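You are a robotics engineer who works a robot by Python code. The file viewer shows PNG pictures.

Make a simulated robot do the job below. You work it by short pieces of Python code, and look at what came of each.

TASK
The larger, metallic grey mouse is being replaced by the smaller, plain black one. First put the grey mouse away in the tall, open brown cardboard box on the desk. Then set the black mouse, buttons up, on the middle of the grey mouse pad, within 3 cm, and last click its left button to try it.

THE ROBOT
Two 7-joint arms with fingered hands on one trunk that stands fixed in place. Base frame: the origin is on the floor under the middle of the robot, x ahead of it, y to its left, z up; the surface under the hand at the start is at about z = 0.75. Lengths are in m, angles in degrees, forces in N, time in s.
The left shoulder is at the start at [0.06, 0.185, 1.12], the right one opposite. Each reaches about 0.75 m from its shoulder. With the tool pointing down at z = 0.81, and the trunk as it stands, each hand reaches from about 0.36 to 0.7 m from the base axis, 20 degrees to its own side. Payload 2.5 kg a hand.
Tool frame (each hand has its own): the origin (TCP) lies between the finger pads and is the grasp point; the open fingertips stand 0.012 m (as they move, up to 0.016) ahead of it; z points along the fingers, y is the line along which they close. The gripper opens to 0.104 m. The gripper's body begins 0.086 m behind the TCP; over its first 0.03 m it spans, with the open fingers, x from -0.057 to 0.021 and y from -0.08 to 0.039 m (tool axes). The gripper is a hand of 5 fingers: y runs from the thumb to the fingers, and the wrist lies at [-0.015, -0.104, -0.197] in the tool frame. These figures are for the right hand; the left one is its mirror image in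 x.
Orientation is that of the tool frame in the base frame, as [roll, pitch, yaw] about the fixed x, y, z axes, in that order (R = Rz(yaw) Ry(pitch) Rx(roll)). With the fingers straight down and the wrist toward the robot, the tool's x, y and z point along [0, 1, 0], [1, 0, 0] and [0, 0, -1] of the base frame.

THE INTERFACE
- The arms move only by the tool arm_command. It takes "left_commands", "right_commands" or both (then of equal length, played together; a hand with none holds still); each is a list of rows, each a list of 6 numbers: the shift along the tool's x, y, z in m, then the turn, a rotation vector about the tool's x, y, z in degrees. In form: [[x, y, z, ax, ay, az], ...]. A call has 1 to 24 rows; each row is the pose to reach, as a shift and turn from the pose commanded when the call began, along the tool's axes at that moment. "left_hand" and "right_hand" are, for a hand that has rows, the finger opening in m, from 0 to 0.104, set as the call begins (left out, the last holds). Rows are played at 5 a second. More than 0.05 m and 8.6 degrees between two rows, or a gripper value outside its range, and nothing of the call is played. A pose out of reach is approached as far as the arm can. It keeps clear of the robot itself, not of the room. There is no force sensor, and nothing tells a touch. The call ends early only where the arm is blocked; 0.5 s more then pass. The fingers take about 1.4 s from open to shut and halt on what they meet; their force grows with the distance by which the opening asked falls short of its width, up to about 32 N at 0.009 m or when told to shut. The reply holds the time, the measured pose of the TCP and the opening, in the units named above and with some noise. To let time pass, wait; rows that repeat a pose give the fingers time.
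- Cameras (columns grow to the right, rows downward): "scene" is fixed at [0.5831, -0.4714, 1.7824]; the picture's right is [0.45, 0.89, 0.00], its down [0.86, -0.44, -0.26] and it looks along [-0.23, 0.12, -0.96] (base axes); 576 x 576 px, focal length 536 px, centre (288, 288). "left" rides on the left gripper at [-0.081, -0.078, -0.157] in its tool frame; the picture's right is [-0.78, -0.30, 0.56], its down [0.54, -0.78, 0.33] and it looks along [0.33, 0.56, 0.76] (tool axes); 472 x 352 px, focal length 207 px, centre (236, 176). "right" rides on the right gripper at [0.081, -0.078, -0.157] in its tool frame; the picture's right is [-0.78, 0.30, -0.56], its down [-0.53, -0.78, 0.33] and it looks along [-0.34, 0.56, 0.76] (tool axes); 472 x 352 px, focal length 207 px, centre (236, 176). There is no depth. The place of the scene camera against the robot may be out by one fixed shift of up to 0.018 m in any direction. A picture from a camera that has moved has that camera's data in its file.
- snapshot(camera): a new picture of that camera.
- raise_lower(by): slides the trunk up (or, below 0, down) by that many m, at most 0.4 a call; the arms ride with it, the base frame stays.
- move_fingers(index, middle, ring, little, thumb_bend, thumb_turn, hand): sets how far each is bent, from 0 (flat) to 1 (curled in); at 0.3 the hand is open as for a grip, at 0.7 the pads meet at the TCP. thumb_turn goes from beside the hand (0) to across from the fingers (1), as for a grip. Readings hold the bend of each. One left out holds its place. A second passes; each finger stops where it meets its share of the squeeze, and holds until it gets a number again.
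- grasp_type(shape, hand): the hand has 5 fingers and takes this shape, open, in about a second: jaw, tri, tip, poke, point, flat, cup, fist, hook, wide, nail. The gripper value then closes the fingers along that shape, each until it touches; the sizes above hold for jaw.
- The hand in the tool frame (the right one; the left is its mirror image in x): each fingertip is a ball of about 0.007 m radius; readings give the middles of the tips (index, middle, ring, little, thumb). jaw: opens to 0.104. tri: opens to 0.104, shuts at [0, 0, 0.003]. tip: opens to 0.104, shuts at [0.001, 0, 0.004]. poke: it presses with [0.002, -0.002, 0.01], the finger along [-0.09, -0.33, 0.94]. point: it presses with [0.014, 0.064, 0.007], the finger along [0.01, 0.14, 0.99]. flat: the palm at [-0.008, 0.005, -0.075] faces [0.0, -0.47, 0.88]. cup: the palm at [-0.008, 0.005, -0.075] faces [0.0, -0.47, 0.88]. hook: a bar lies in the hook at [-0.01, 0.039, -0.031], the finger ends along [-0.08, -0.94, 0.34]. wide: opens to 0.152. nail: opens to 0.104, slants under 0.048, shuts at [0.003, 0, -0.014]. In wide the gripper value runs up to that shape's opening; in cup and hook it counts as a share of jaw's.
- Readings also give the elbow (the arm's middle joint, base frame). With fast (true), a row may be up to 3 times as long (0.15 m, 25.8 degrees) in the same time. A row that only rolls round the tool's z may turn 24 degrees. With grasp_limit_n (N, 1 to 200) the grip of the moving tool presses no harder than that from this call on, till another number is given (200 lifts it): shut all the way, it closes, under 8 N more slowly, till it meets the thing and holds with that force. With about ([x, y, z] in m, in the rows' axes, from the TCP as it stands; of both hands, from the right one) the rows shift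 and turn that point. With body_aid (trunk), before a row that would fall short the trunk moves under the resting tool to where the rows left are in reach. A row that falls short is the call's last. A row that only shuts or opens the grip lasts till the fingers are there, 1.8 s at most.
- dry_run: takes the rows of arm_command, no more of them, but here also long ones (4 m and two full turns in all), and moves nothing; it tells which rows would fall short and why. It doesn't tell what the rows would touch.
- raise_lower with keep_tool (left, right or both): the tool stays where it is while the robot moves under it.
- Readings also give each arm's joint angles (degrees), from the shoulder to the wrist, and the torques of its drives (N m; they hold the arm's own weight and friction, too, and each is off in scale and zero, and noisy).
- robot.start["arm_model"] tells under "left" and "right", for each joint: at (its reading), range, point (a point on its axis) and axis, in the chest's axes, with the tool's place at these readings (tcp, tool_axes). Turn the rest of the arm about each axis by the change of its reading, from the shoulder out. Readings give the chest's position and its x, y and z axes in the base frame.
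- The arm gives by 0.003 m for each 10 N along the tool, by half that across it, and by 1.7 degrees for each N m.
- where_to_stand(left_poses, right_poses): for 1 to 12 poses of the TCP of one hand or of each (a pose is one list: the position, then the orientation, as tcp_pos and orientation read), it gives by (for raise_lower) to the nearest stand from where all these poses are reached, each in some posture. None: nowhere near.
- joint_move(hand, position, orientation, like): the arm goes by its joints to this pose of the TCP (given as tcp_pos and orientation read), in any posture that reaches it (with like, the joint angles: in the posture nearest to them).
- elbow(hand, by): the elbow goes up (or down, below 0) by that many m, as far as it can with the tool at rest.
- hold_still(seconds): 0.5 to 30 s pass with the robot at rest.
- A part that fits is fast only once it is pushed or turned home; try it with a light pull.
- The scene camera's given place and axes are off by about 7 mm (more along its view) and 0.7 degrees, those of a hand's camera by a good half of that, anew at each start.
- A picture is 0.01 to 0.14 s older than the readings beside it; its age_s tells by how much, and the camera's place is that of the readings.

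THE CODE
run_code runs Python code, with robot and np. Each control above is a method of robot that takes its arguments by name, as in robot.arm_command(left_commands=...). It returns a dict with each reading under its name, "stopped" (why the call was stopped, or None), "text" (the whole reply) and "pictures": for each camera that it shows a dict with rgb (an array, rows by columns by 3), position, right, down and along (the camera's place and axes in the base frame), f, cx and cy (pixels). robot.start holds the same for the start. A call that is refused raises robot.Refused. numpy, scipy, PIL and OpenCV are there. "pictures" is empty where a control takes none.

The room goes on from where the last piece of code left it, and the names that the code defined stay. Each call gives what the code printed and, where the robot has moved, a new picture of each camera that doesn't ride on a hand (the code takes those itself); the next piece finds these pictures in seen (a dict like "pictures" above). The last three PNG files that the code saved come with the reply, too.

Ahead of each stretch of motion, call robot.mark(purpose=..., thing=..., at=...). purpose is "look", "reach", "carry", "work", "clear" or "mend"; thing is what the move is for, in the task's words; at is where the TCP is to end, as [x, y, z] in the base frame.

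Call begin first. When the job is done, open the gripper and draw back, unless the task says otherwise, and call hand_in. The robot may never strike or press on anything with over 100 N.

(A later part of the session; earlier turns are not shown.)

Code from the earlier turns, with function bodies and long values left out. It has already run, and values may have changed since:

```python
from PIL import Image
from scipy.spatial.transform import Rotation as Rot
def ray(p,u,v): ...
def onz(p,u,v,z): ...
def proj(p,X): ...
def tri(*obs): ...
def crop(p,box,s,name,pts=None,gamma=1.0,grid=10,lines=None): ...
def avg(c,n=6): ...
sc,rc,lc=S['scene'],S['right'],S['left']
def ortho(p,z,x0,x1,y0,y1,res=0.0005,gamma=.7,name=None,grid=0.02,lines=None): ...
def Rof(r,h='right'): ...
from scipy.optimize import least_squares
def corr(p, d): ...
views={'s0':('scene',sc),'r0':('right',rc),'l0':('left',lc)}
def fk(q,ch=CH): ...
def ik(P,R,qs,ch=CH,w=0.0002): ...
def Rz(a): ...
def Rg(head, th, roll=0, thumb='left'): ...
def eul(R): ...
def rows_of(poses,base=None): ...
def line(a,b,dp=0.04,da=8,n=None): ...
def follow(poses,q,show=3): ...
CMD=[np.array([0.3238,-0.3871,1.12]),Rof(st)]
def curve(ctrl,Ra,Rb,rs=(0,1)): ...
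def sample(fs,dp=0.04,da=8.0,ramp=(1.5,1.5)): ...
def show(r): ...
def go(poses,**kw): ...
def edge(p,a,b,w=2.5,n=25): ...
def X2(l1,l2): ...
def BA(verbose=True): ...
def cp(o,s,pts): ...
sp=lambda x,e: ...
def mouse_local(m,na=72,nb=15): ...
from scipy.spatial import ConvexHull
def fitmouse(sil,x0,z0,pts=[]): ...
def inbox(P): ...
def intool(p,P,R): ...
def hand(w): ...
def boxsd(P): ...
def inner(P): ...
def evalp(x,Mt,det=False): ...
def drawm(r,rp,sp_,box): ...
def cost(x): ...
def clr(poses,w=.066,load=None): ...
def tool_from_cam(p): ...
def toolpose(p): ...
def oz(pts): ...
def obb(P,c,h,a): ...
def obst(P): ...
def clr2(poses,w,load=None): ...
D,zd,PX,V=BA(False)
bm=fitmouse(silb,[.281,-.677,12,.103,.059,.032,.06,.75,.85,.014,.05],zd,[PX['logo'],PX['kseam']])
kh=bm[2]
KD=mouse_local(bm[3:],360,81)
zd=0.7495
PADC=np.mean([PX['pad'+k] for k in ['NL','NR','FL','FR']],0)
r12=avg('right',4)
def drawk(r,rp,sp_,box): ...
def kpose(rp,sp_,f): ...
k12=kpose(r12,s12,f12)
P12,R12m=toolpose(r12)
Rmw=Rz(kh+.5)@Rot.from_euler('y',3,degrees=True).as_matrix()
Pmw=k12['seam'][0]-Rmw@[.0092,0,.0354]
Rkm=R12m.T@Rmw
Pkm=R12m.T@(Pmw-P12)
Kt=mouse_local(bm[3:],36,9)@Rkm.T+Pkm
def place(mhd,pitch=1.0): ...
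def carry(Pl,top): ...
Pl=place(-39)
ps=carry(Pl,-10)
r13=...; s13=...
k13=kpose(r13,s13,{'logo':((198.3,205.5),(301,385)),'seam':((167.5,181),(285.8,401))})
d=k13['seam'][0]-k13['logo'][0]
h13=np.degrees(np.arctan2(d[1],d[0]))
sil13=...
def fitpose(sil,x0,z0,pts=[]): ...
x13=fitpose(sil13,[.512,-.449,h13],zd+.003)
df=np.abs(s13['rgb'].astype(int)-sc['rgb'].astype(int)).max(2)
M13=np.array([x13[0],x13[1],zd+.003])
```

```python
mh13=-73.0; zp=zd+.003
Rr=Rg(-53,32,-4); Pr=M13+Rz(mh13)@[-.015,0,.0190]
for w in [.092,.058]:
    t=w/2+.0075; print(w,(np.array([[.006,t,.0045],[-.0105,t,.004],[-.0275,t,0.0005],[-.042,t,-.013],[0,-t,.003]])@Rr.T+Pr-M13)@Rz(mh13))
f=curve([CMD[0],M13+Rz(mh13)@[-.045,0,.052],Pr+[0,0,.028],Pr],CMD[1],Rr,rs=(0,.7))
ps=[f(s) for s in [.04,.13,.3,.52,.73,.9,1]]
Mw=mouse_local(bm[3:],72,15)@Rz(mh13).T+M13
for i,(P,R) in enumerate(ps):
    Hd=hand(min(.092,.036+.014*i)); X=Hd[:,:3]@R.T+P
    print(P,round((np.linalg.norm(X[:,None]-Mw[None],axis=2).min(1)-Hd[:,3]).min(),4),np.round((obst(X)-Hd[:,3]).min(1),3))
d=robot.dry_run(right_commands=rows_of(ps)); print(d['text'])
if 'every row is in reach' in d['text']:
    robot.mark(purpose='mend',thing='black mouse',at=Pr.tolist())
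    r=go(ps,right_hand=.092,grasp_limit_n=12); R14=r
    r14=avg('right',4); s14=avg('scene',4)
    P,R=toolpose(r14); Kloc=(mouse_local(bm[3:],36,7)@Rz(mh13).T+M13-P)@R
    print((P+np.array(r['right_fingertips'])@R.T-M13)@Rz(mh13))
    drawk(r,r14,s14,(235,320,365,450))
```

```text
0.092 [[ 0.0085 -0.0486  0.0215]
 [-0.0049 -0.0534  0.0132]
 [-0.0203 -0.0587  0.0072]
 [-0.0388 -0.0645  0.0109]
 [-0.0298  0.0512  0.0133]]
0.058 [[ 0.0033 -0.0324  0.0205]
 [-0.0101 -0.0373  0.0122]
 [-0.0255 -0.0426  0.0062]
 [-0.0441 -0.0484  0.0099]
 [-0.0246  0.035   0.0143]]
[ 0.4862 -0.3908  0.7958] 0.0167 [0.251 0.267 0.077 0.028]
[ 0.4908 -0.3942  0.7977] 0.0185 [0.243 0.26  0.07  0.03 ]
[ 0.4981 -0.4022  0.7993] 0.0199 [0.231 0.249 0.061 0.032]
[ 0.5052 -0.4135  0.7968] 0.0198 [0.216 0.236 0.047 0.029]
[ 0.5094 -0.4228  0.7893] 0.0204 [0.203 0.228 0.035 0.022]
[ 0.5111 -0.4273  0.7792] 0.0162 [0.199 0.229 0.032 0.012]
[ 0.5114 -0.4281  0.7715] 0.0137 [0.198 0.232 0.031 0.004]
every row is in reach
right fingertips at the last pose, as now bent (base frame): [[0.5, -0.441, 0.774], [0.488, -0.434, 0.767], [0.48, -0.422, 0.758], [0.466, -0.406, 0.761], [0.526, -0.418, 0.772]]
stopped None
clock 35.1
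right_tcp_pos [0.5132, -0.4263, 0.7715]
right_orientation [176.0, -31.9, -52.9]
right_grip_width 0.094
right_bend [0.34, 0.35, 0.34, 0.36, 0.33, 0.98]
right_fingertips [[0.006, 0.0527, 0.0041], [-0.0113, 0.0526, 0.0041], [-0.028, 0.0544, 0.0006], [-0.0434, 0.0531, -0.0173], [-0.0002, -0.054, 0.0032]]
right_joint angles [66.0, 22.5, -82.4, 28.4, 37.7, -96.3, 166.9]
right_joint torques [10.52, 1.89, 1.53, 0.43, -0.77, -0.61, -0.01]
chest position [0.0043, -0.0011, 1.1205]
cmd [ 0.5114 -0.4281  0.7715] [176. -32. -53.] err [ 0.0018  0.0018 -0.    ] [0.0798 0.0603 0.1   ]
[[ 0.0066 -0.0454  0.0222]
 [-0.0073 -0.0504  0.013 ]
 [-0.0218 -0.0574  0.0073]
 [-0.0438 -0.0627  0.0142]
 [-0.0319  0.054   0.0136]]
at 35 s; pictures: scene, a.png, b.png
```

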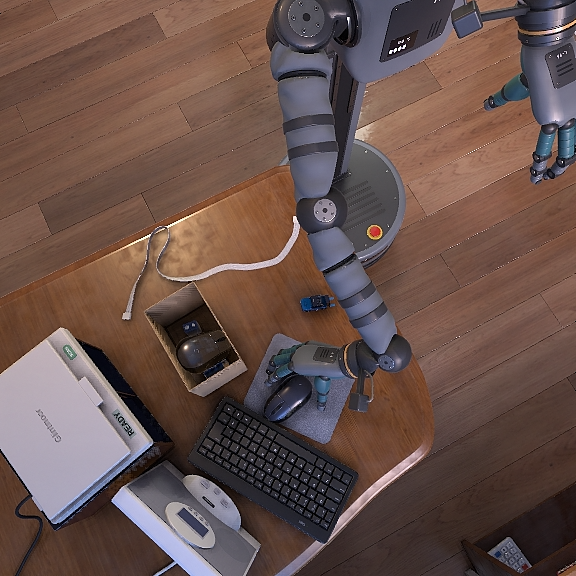

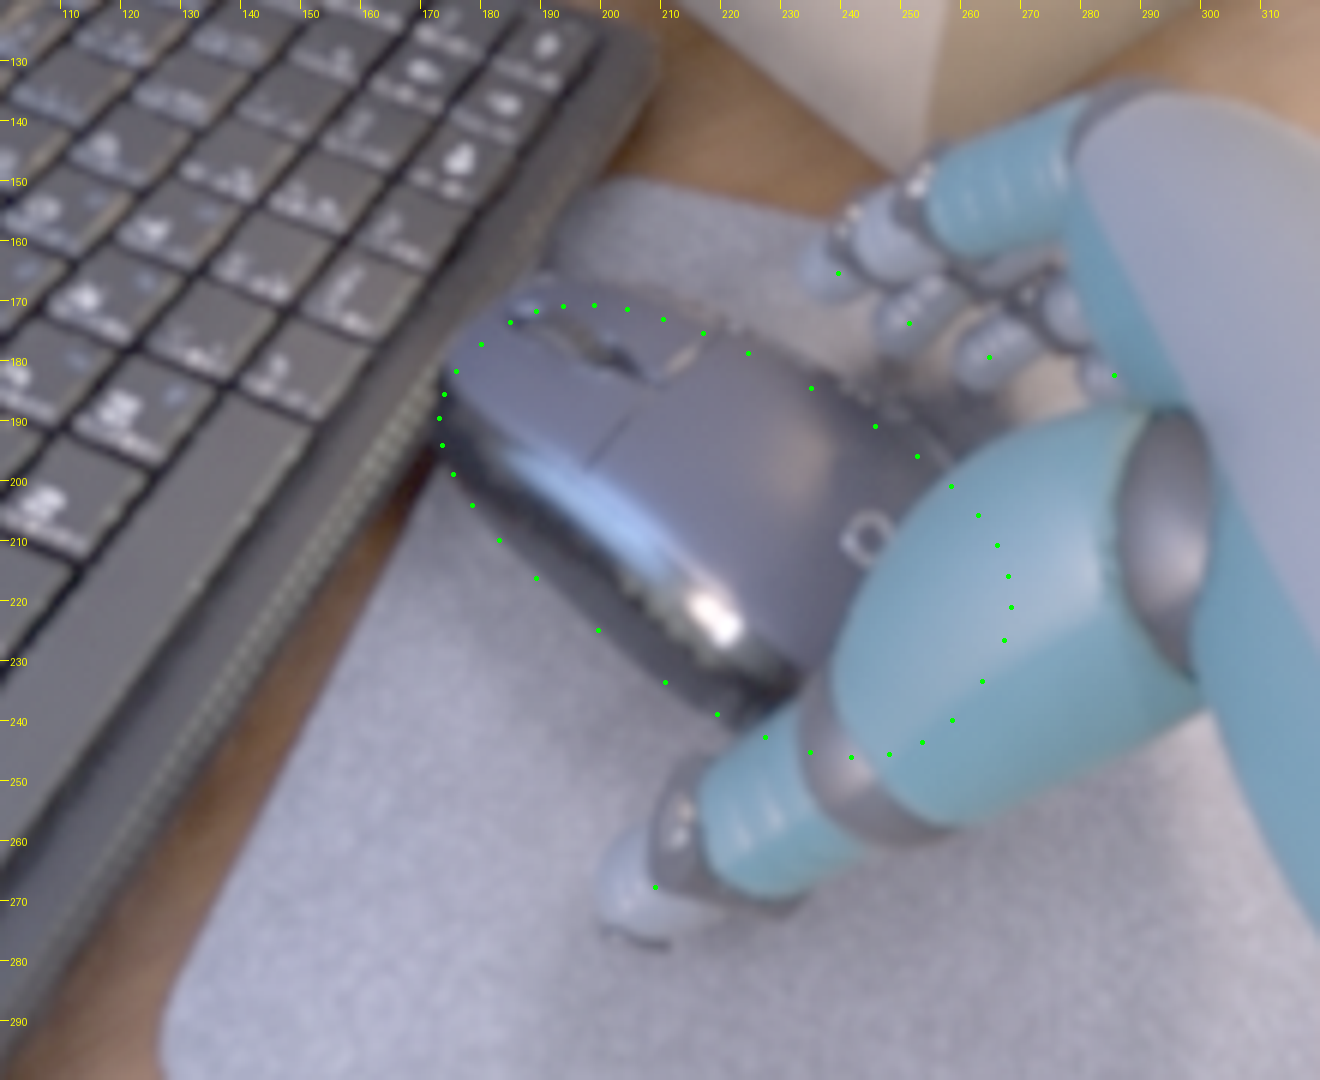

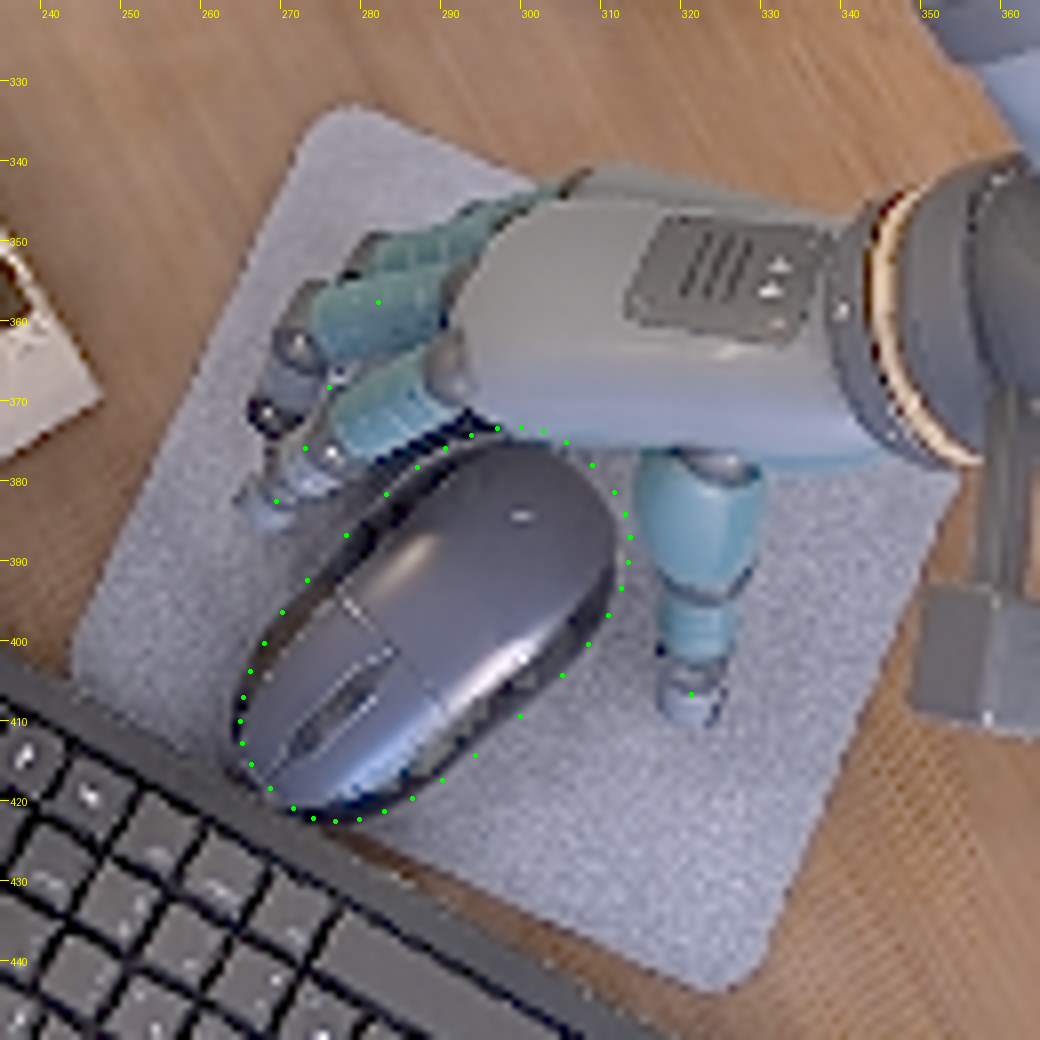

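```python
K2=(Pr+Rz(mh13)@[.003,-.002,0.0005],Rr)
d=robot.dry_run(right_commands=rows_of([K2])); print(d['text'].split('\n')[0])
r=go([K2]*5,right_hand=.046,grasp_limit_n=10); R15=r
r15=avg('right',4); s15=avg('scene',4)
P,R=toolpose(r15); Kloc=(mouse_local(bm[3:],36,7)@Rz(mh13).T+M13-P)@R
print((P+np.array(r['right_fingertips'])@R.T-M13)@Rz(mh13))
drawk(r,r15,s15,(235,320,365,450))
```

```text
every row is in reach
stopped None
clock 36.5
right_tcp_pos [0.5106, -0.4298, 0.7733]
right_orientation [175.9, -31.8, -53.0]
right_grip_width 0.0553
right_bend [0.48, 0.5, 0.52, 0.52, 0.48, 1.0]
right_fingertips [[0.006, 0.0349, 0.0038], [-0.011, 0.0329, 0.0037], [-0.0265, 0.0311, 0.0013], [-0.043, 0.0321, -0.0111], [0.0001, -0.0367, 0.0031]]
right_joint angles [66.0, 23.5, -82.3, 29.5, 37.6, -96.7, 166.8]
right_joint torques [9.49, 0.85, 1.58, 0.11, -0.28, -0.28, -0.09]
chest position [0.004, -0.0008, 1.1206]
cmd [ 0.5103 -0.4316  0.772 ] [176. -32. -53.] err [0.0003 0.0018 0.0013] [ 0.1086  0.1882 -0.0528]
[[ 0.0056 -0.0319  0.0227]
 [-0.0086 -0.0349  0.0137]
 [-0.0228 -0.038   0.0075]
 [-0.0421 -0.0453  0.0093]
 [-0.0216  0.0343  0.016 ]]
at 36 s; pictures: scene, a.png, b.png
```

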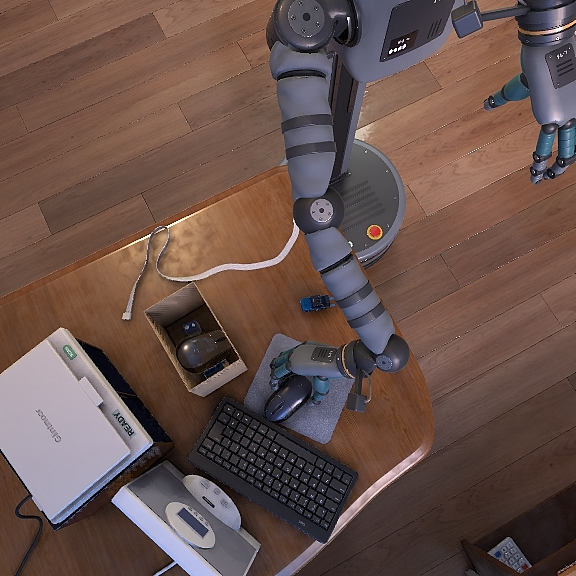

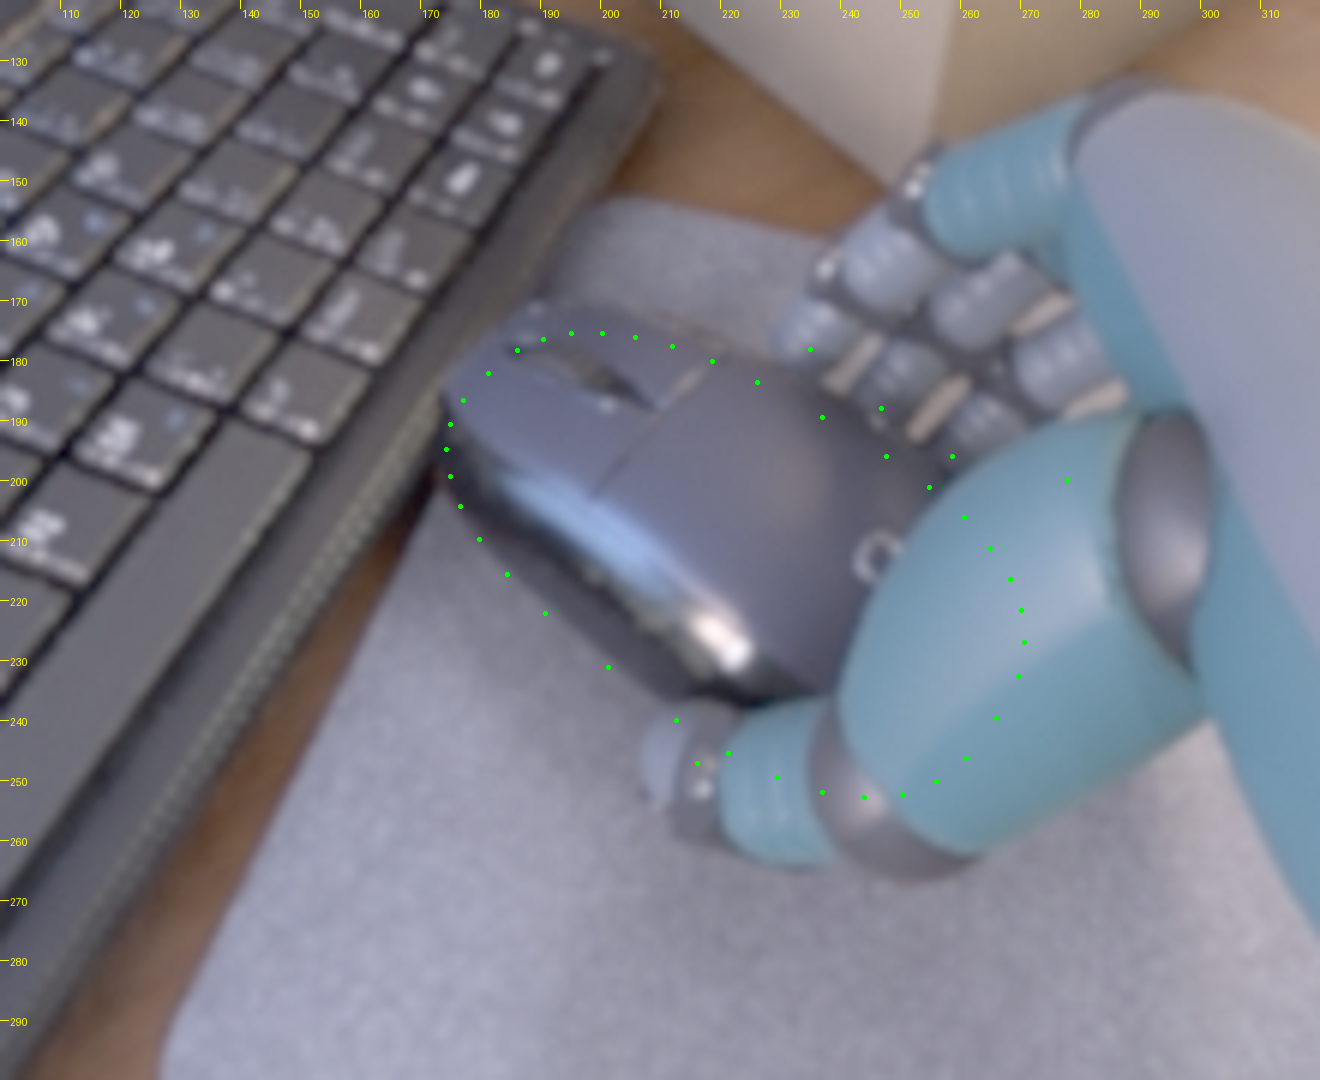

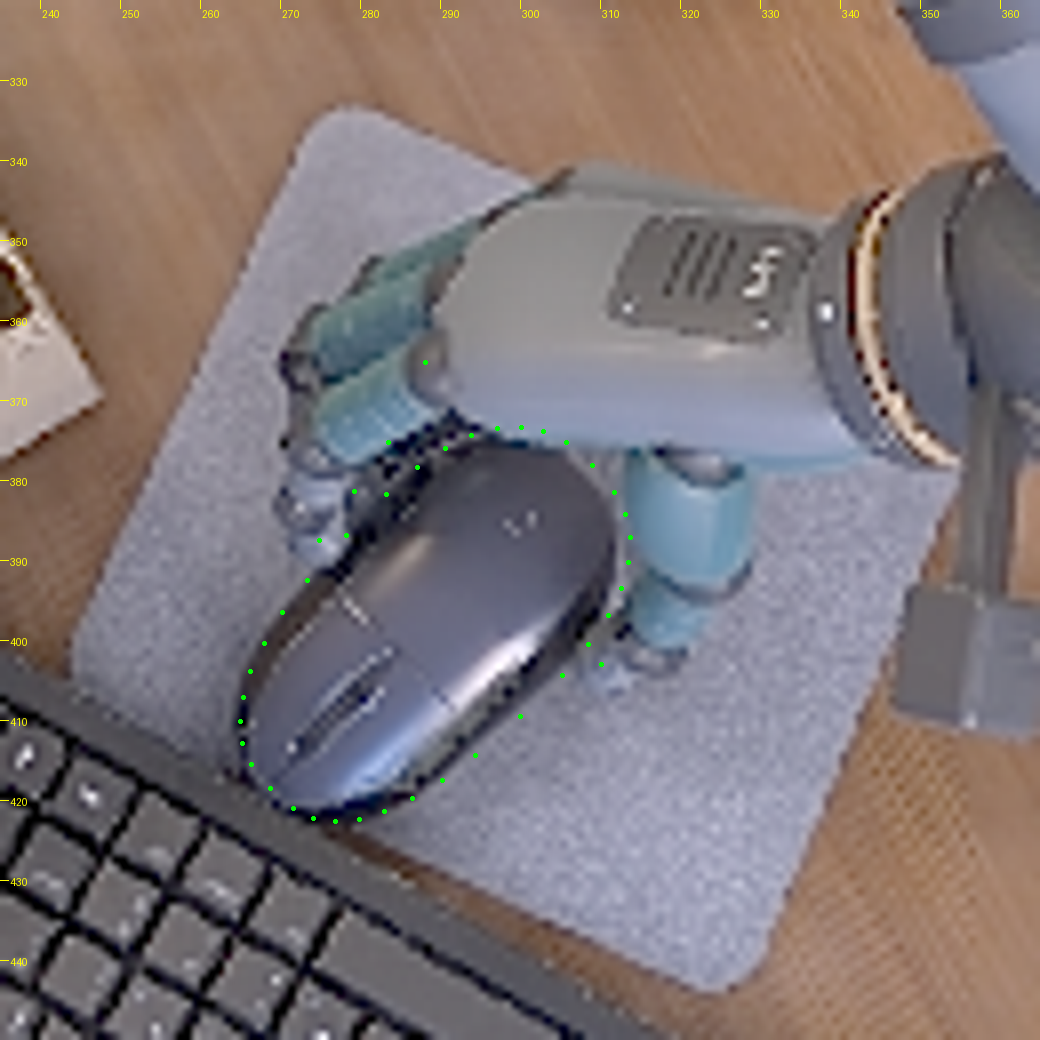

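```python
Mc=M13+[-.0005,-.001,0]; Tg=np.r_[PADC[:2],zp]
def mv(s,z,turn):
    Q=Rz(20*turn); c=Mc+(Tg-Mc)*s; return c+Q@(K2[0]-Mc)+[0,0,z],Q@K2[1]
ps=[mv(.06,.003,0),mv(.3,.006,.2),mv(.62,.007,.52),mv(.9,.006,.84),mv(1,.003,1),mv(1,.0003,1),mv(1,-.0005,1)]
d=robot.dry_run(right_commands=rows_of(ps)); print(d['text'].split('\n')[0])
if 'every row is in reach' in d['text']:
    robot.mark(purpose='mend',thing='black mouse',at=ps[-1][0].tolist())
    r=go(ps); R16=r
    r16=avg('right',4); s16=avg('scene',4)
    drawk(r,r16,s16,(235,320,365,450))
```

```text
every row is in reach
stopped None
clock 38.2
right_tcp_pos [0.4972, -0.4024, 0.775]
right_orientation [176.1, -32.1, -33.1]
right_grip_width 0.0511
right_bend [0.5, 0.51, 0.55, 0.56, 0.51, 1.0]
right_fingertips [[0.0057, 0.033, 0.0039], [-0.0115, 0.0323, 0.0032], [-0.0283, 0.0266, 0.0004], [-0.0428, 0.0272, -0.0116], [0.0001, -0.0367, 0.0031]]
right_joint angles [61.5, 41.5, -84.5, 71.2, 32.8, -100.4, 170.5]
right_joint torques [7.81, 2.53, 3.4, 0.84, -0.46, -0.54, -0.05]
chest position [0.0039, -0.0012, 1.1206]
cmd [ 0.4983 -0.4034  0.7715] [176. -32. -33.] err [-0.0011  0.001   0.0035] [ 0.0165 -0.13   -0.0469]
at 38 s; pictures: scene, a.png, b.png
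```

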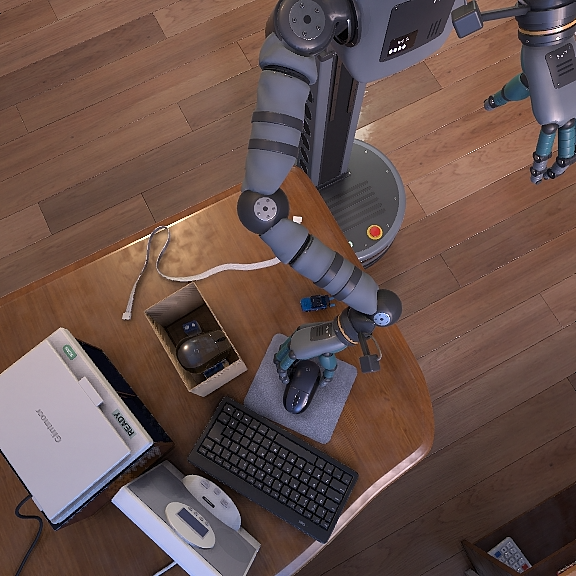

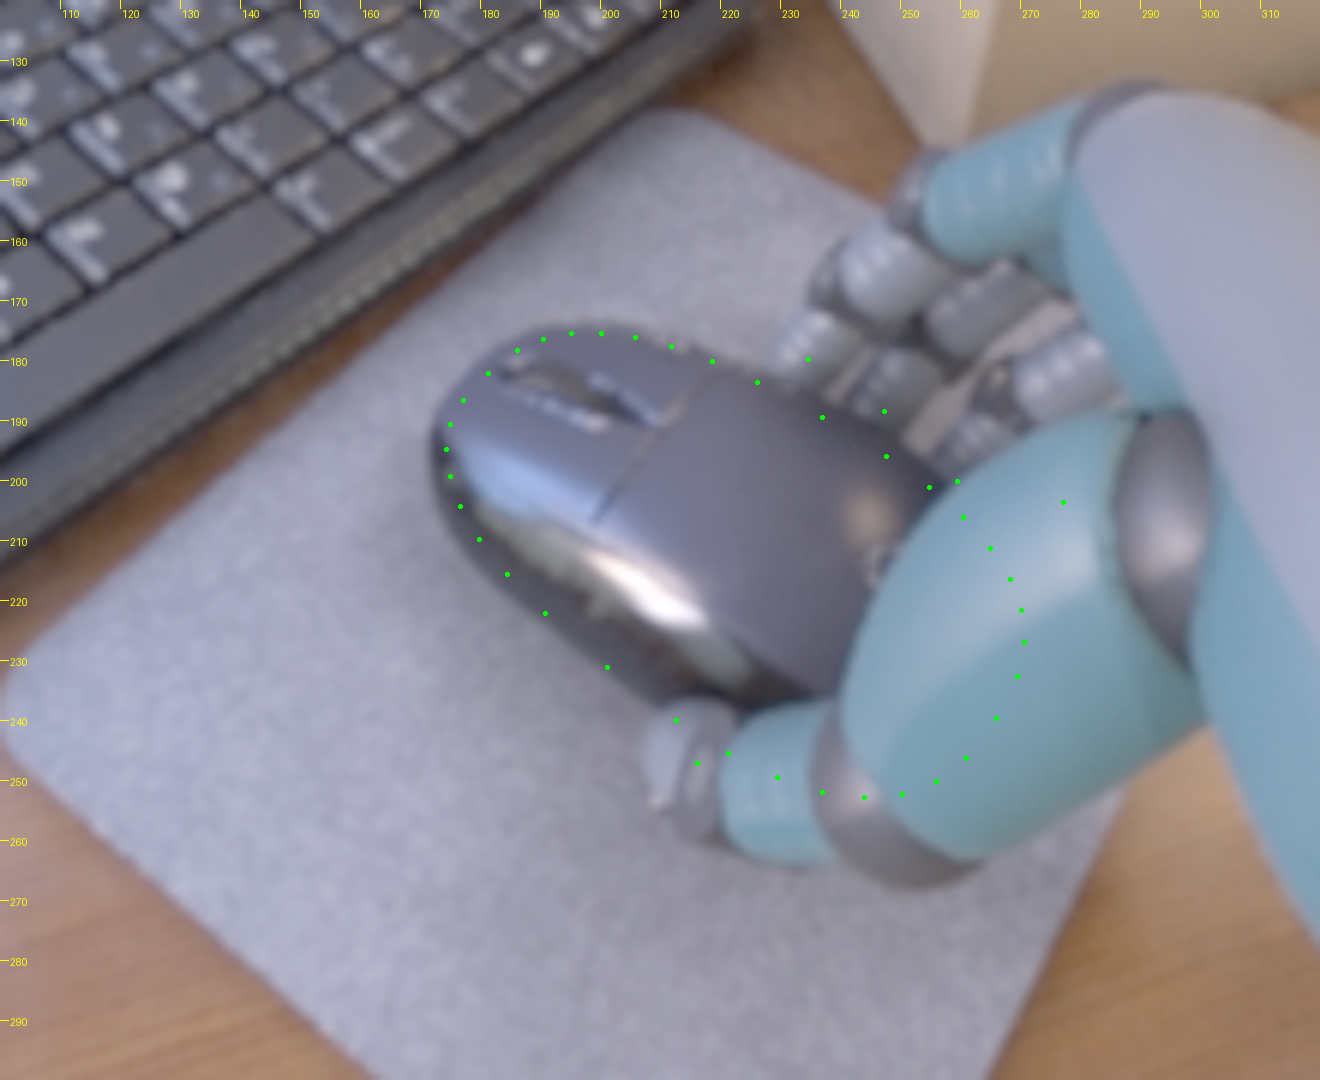

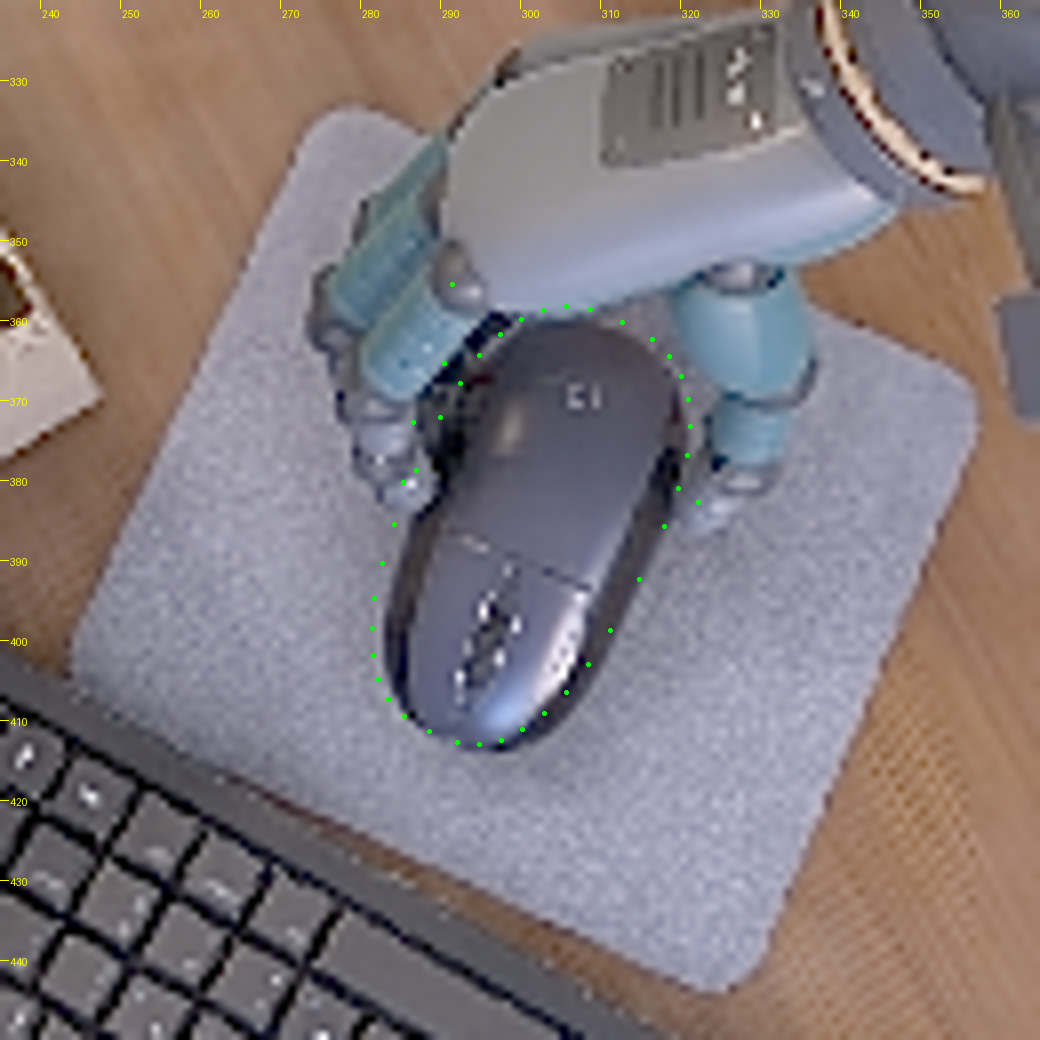

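```python
Dn=(CMD[0]+[0,0,-.0012],CMD[1])
robot.mark(purpose='clear',thing='black mouse',at=Dn[0].tolist())
r=go([Dn]*3,right_hand=.088); R17=r
r17=avg('right',4); s17=avg('scene',4); V['r17']=corr(r17,D['right']); V['s17']=corr(s17,D['scene'])
crop(r17,(160,160,270,250),12,'a.png',gamma=.5,grid=5); crop(s17,(270,350,335,425),14,'b.png',gamma=.55,grid=5)
Bt=Tg+Rz(-52)@[.031,.012,.029]
for hh in [-30,-15,0]:
    for th in [5,12]:
        Rq=Rg(hh,th,0); print(hh,th,robot.dry_run(right_commands=rows_of([(CMD[0]+[0,0,.04],CMD[1]),(Bt+[0,0,.05],Rq),(Bt+[0,0,.005],Rq)]))['text'].split('\n')[0][:200])
```

```text
stopped None
clock 39.2
right_tcp_pos [0.4971, -0.4026, 0.7709]
right_orientation [176.0, -31.8, -33.3]
right_grip_width 0.0737
right_bend [0.42, 0.42, 0.45, 0.45, 0.42, 0.99]
right_fingertips [[0.0064, 0.0431, 0.0045], [-0.0108, 0.0434, 0.0046], [-0.0271, 0.0401, 0.0], [-0.0426, 0.0418, -0.0122], [-0.0001, -0.0463, 0.0029]]
right_joint angles [61.4, 41.2, -84.5, 70.7, 32.8, -100.3, 170.4]
right_joint torques [7.74, 1.8, 3.07, 0.28, -0.47, -0.33, -0.04]
chest position [0.0037, -0.0009, 1.1205]
cmd [ 0.4983 -0.4034  0.7703] [176. -32. -33.] err [-0.0012  0.0008  0.0006] [ 0.1094  0.1674 -0.3   ]
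-30 5 right hand would fall short: row 3 (row 3: the arm is stretched; short by 0.023 m and 0.0 degrees; the last pose is in reach with the trunk moved by -0.05 m; with body_aid the robot looks for a place 
-30 12 every row is in reach
-15 5 every row is in reach
-15 12 every row is in reach
0 5 every row is in reach
0 12 every row is in reach
at 39 s; pictures: scene, a.png, b.png
```

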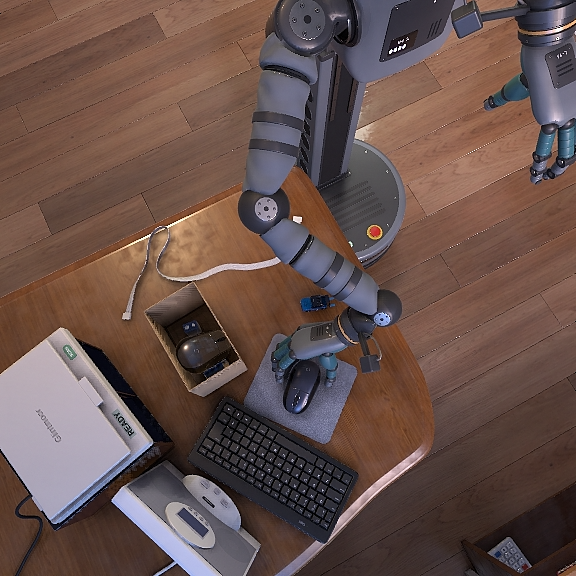

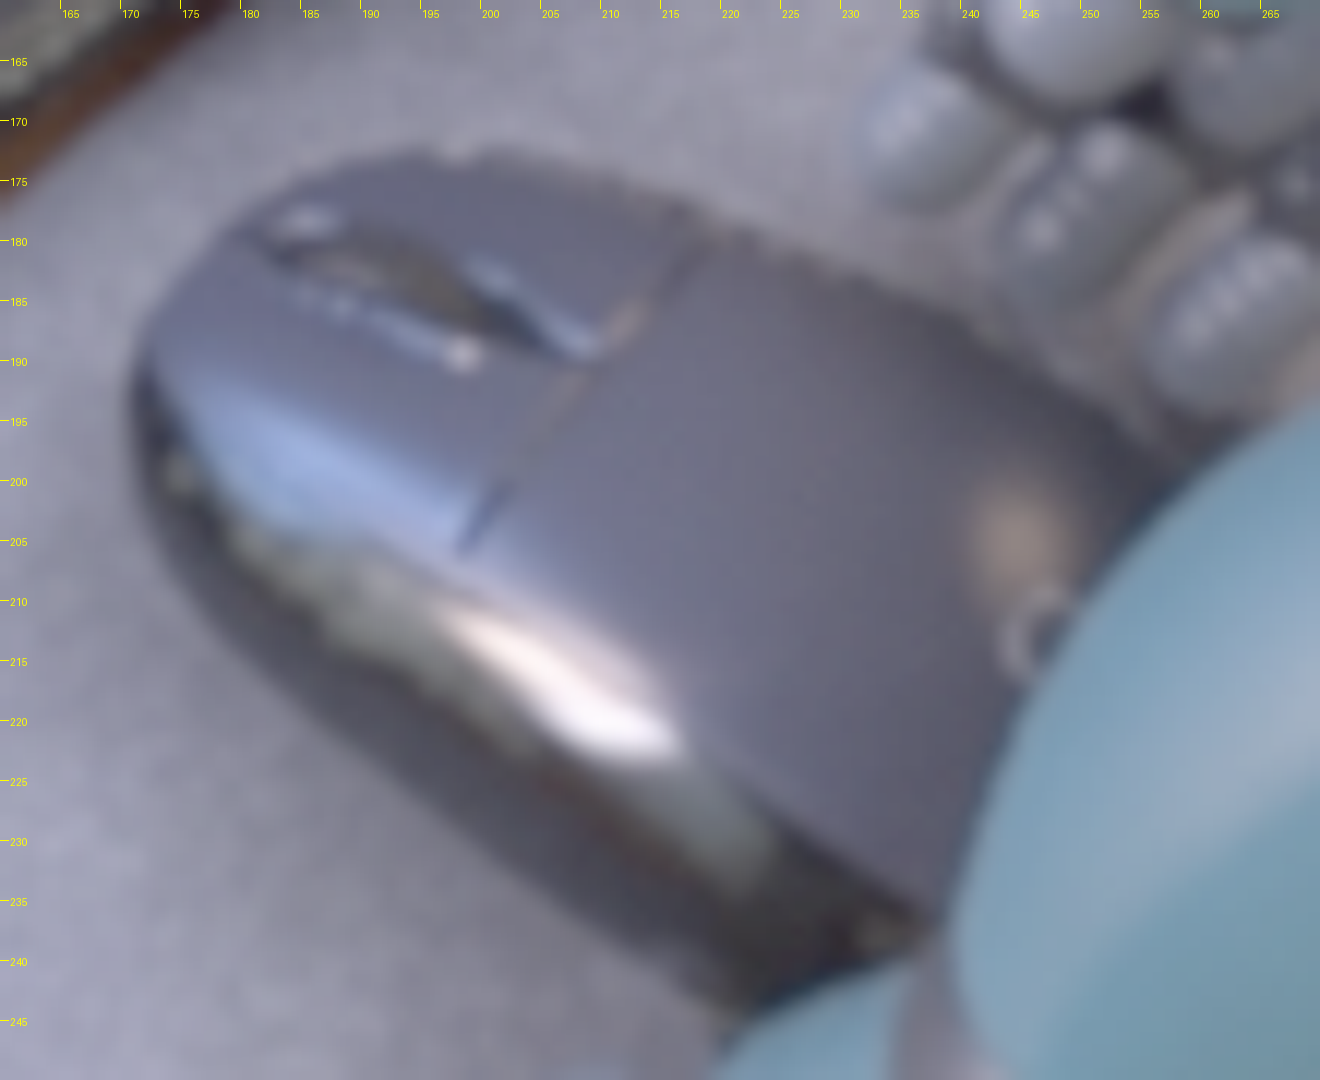

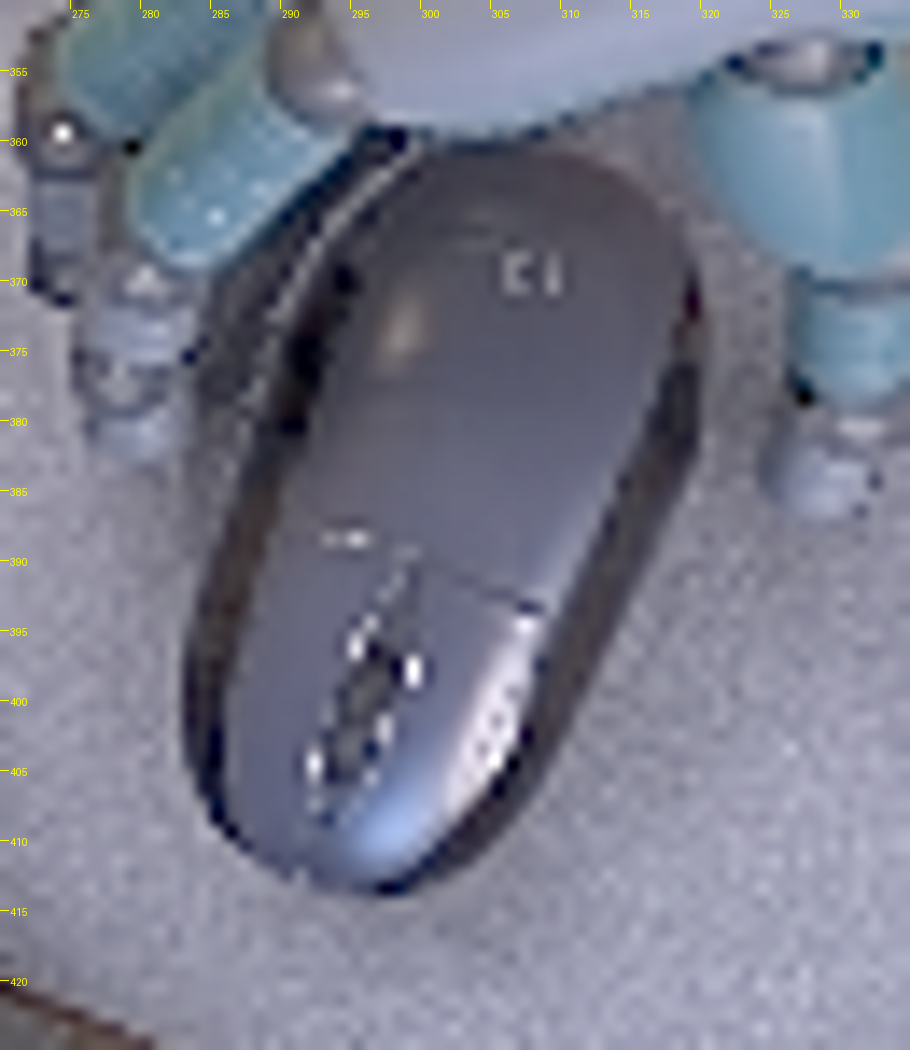

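```python
k17=kpose(r17,s17,{'logo':((247.3,213.3),(308,369.6)),'seam':((209.5,190),(299.6,390)),'slotF':((181,180.3),(293.2,408.7)),'wheel':((193.5,182.5),(295.8,400.3))})
for k,v in k17.items(): print(k,v)
d=k17['slotF'][0]-k17['logo'][0]; mh17=np.degrees(np.arctan2(d[1],d[0]))
M17=k17['seam'][0]-Rz(mh17)@[.0092,0,0]; M17[2]=zp
print(mh17,M17,'off',M17[:2]-PADC[:2]); print({k:(v[0]-M17)@Rz(mh17) for k,v in k17.items()})
for s,l in [(.028,.012),(.032,.012),(.035,.011)]:
    q=KD[np.hypot(KD[:,0]-s,KD[:,1]-l)<.0015]; print(s,l,q[:,2].max())
Bt=M17+Rz(mh17)@[.031,.012,.028]
Rq=Rg(-18,10,0); Q=(Bt+[0,0,.052],Rq)
ps=sample(curve([CMD[0],CMD[0]+[0,0,.06],Q[0]],CMD[1],Rq,rs=(.25,1)),dp=.025,da=7)
Mw=mouse_local(bm[3:],72,15)@Rz(mh17).T+M17
for P,R in ps:
    Hd=hand(.08); X=Hd[:,:3]@R.T+P
    print(P,round((np.linalg.norm(X[:,None]-Mw[None],axis=2).min(1)-Hd[:,3]).min(),4),np.round((obst(X)-Hd[:,3]).min(1),3))
d=robot.dry_run(right_commands=rows_of(ps)); print(d['text'].split('\n')[0])
if 'every row is in reach' in d['text']:
    robot.mark(purpose='reach',thing='left button of the black mouse',at=(Bt+[0,0,.01]).tolist())
    r=go(ps)
    r=robot.grasp_type(shape='poke',hand='right'); show(r); R18=r
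    r18=avg('right',4); s18=avg('scene',4)
    P,R=toolpose(r18); tips=P+np.array(r['right_fingertips'])@R.T; print((tips-M17)@Rz(mh17))
    crop(corr(r18,D['right']),(130,130,320,290),7,'a.png',gamma=.5,pts=list(tips)+[Bt,k17['seam'][0],k17['logo'][0]])
    crop(corr(s18,D['scene']),(255,330,385,450),8,'b.png',gamma=.55,pts=list(tips)+[Bt])
```

```text
logo (array([ 0.4874, -0.3878,  0.7861]), [array([0.5, 0. ]), array([-0. ,  0.3])])
seam (array([ 0.5133, -0.4191,  0.7877]), [array([ 0.4, -0.1]), array([0. , 0.2])])
slotF (array([ 0.5369, -0.445 ,  0.7767]), [array([-0.1,  0. ]), array([-0., -0.])])
wheel (array([ 0.5259, -0.4339,  0.784 ]), [array([-0.1,  0. ]), array([-0.1, -0. ])])
-49.13753027914042 [ 0.5073 -0.4122  0.7525] off [0.0004 0.0007]
{'logo': array([-0.0315,  0.0009,  0.0336]), 'seam': array([0.0092, 0.    , 0.0352]), 'slotF': array([0.0441, 0.0009, 0.0242]), 'wheel': array([ 0.0286, -0.0001,  0.0315])}
0.028 0.012 0.03016920707394974
0.032 0.012 0.029176199586615777
0.035 0.011 0.028627591147789705
[ 0.4986 -0.4036  0.7806] 0.0101 [0.215 0.242 0.042 0.013]
[ 0.5014 -0.4054  0.7998] 0.0197 [0.213 0.232 0.041 0.032]
[ 0.5059 -0.4083  0.8123] 0.0286 [0.209 0.22  0.039 0.046]
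[ 0.5123 -0.4123  0.8217] 0.0357 [0.204 0.209 0.04  0.058]
[ 0.5205 -0.4175  0.8281] 0.0404 [0.196 0.198 0.04  0.065]
[ 0.5308 -0.424   0.8318] 0.044 [0.186 0.188 0.045 0.07 ]
[ 0.5367 -0.4278  0.8325] 0.0457 [0.181 0.183 0.046 0.07 ]
every row is in reach
stopped None
clock 41.5
right_tcp_pos [0.5371, -0.4254, 0.8335]
right_orientation [-179.7, -9.9, -18.0]
right_grip_width 0.0877
right_bend [0.37, 0.36, 0.36, 0.38, 0.36, 0.98]
right_fingertips [[0.0064, 0.0509, 0.0045], [-0.0107, 0.0511, 0.0043], [-0.0283, 0.0521, -0.0006], [-0.0419, 0.05, -0.0143], [-0.0005, -0.053, 0.0028]]
right_joint angles [74.0, 41.4, -79.8, 55.0, 44.6, -94.9, 125.3]
right_joint torques [10.09, 1.18, 3.26, 0.53, -0.79, -0.26, -0.02]
chest position [0.0043, -0.0016, 1.1205]
cmd [ 0.5367 -0.4278  0.8325] [180. -10. -18.] err [0.0004 0.0024 0.001 ] [0.3119 0.0038 0.0518]
stopped None
clock 43.1
right_tcp_pos [0.5367, -0.4257, 0.8334]
right_orientation [-179.7, -10.0, -18.1]
right_grip_width 0.0004
right_bend [0.63, 0.9, 0.92, 0.92, 0.0, 0.07]
right_fingertips [[0.0007, 0.0109, 0.0062], [-0.0094, -0.0038, -0.042], [-0.025, -0.0078, -0.05], [-0.0382, -0.0079, -0.0564], [0.0358, 0.0401, -0.0305]]
right_joint angles [74.0, 41.5, -79.8, 55.1, 44.5, -95.0, 125.4]
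right_joint torques [10.33, 1.27, 3.22, 0.51, -0.77, -0.22, -0.06]
chest position [0.0042, -0.0015, 1.1205]
cmd [ 0.5367 -0.4278  0.8325] [180. -10. -18.] err [0.     0.0021 0.0009] [ 0.2809 -0.0915 -0.0479]
[[ 0.0365  0.0052  0.0756]
 [ 0.0134  0.0081  0.1214]
 [-0.003   0.0029  0.1267]
 [-0.0151 -0.0044  0.1307]
 [ 0.0759 -0.0055  0.1176]]
at 43 s; pictures: scene, a.png, b.png
```

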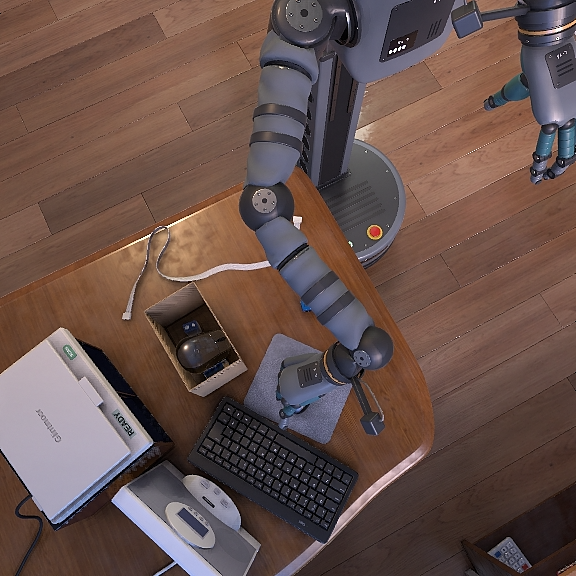

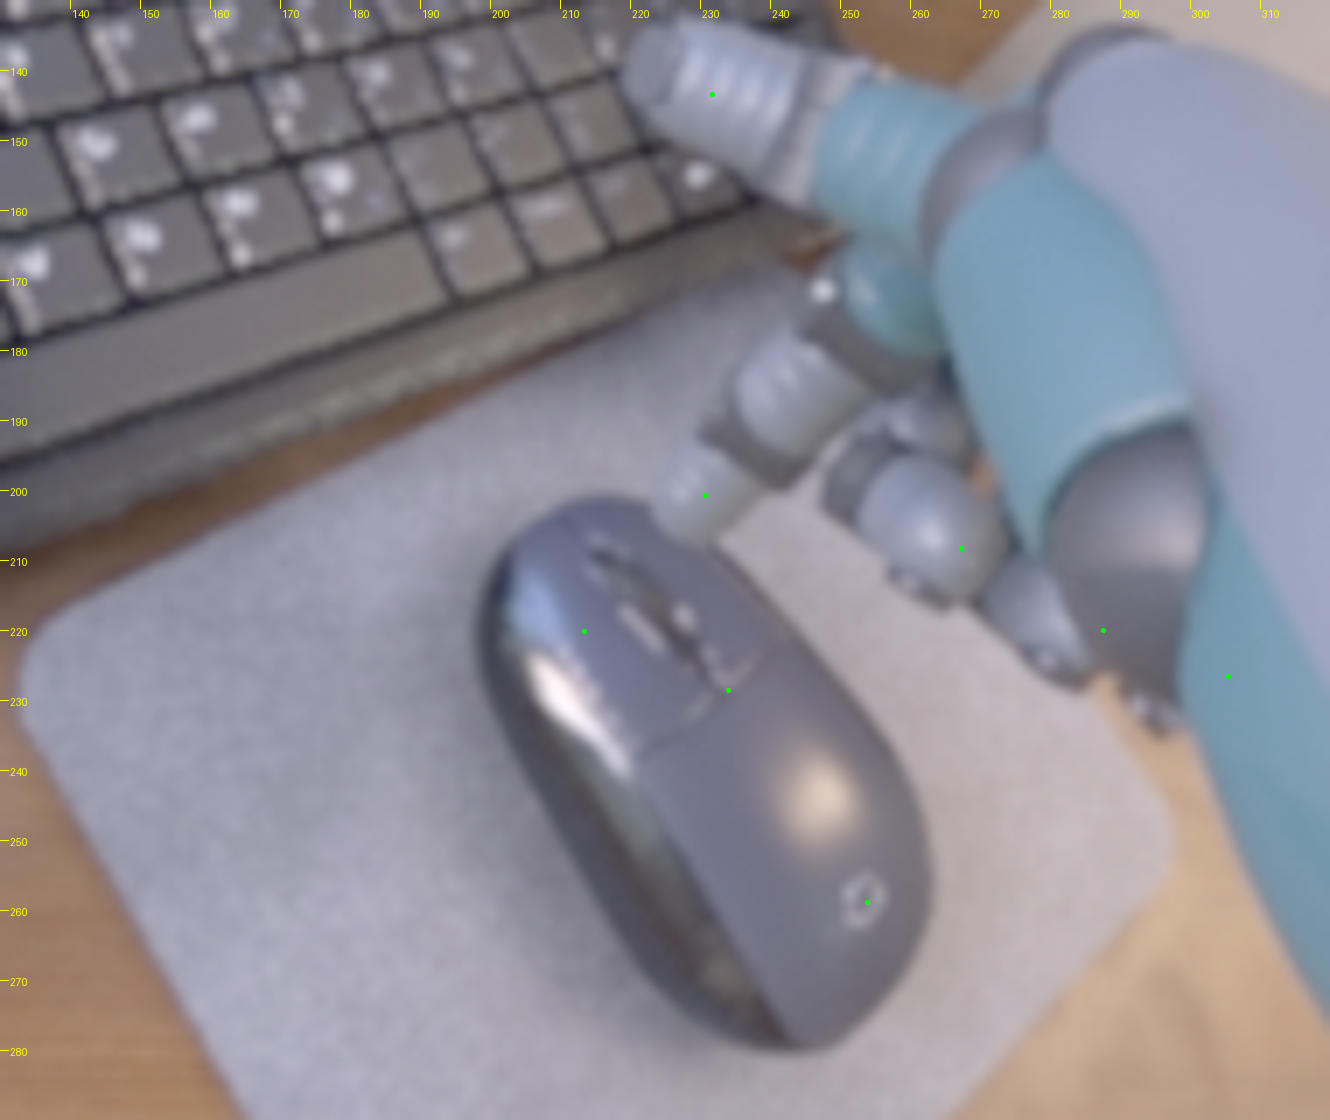

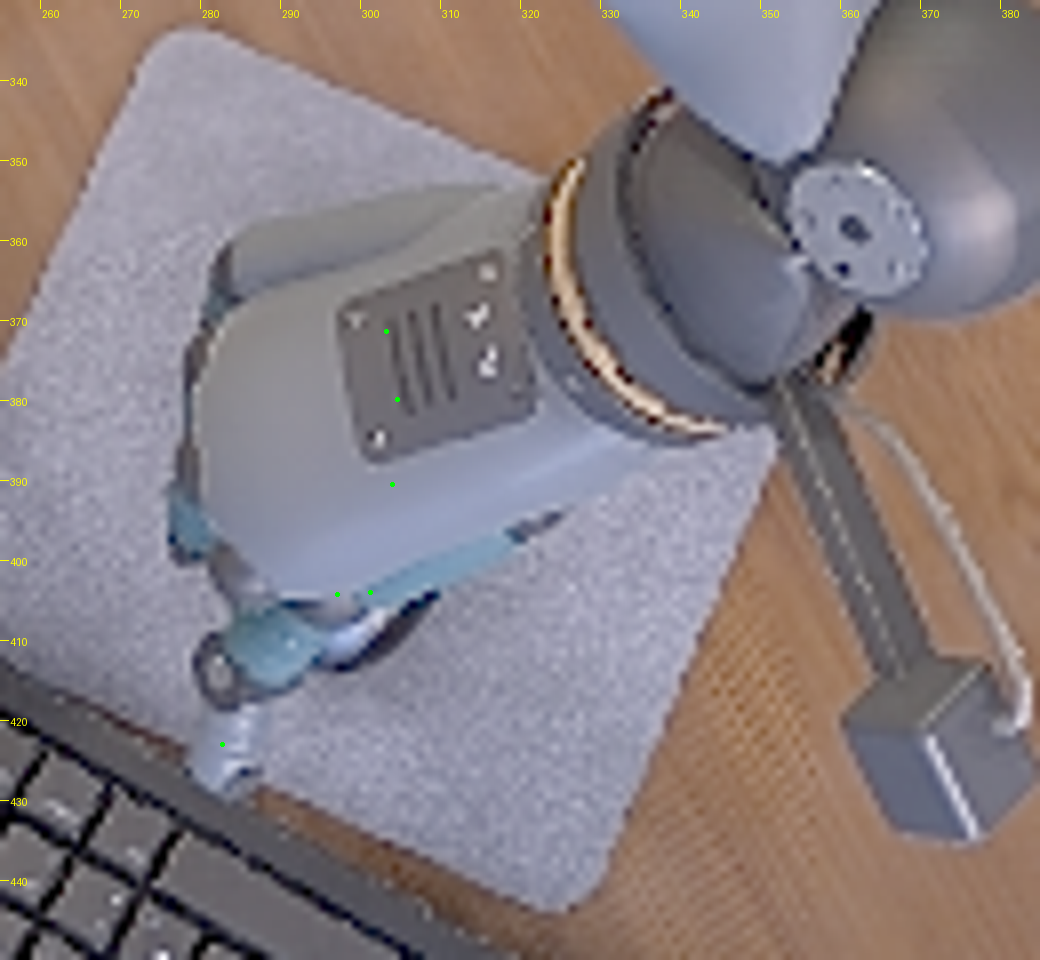

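```python
d=robot.dry_run(right_commands=[[0,0,0,0,0,0]]); print(d['text'])
r18=avg('right',4); print(toolpose(r18)[0],eul(toolpose(r18)[1]))
print(robot.snapshot(camera='right')['text'])
P,R=toolpose(r18)
crop(corr(r18,D['right']),(130,130,320,290),7,'a.png',gamma=.5,pts=[P+R@np.array(R18['right_fingertips'][0]),P+R@[.002,-.002,.01],Bt,k17['seam'][0],k17['logo'][0]])
```

```text
every row is in reach
right fingertips at the last pose, as now bent (base frame): [[0.536, -0.438, 0.827], [0.523, -0.418, 0.873], [0.508, -0.409, 0.878], [0.495, -0.404, 0.882], [0.553, -0.474, 0.87]]
[ 0.5368 -0.4255  0.8342] [-179.5957   -9.914   -18.1333]
taken
at 43 s; pictures: scene, a.png
```

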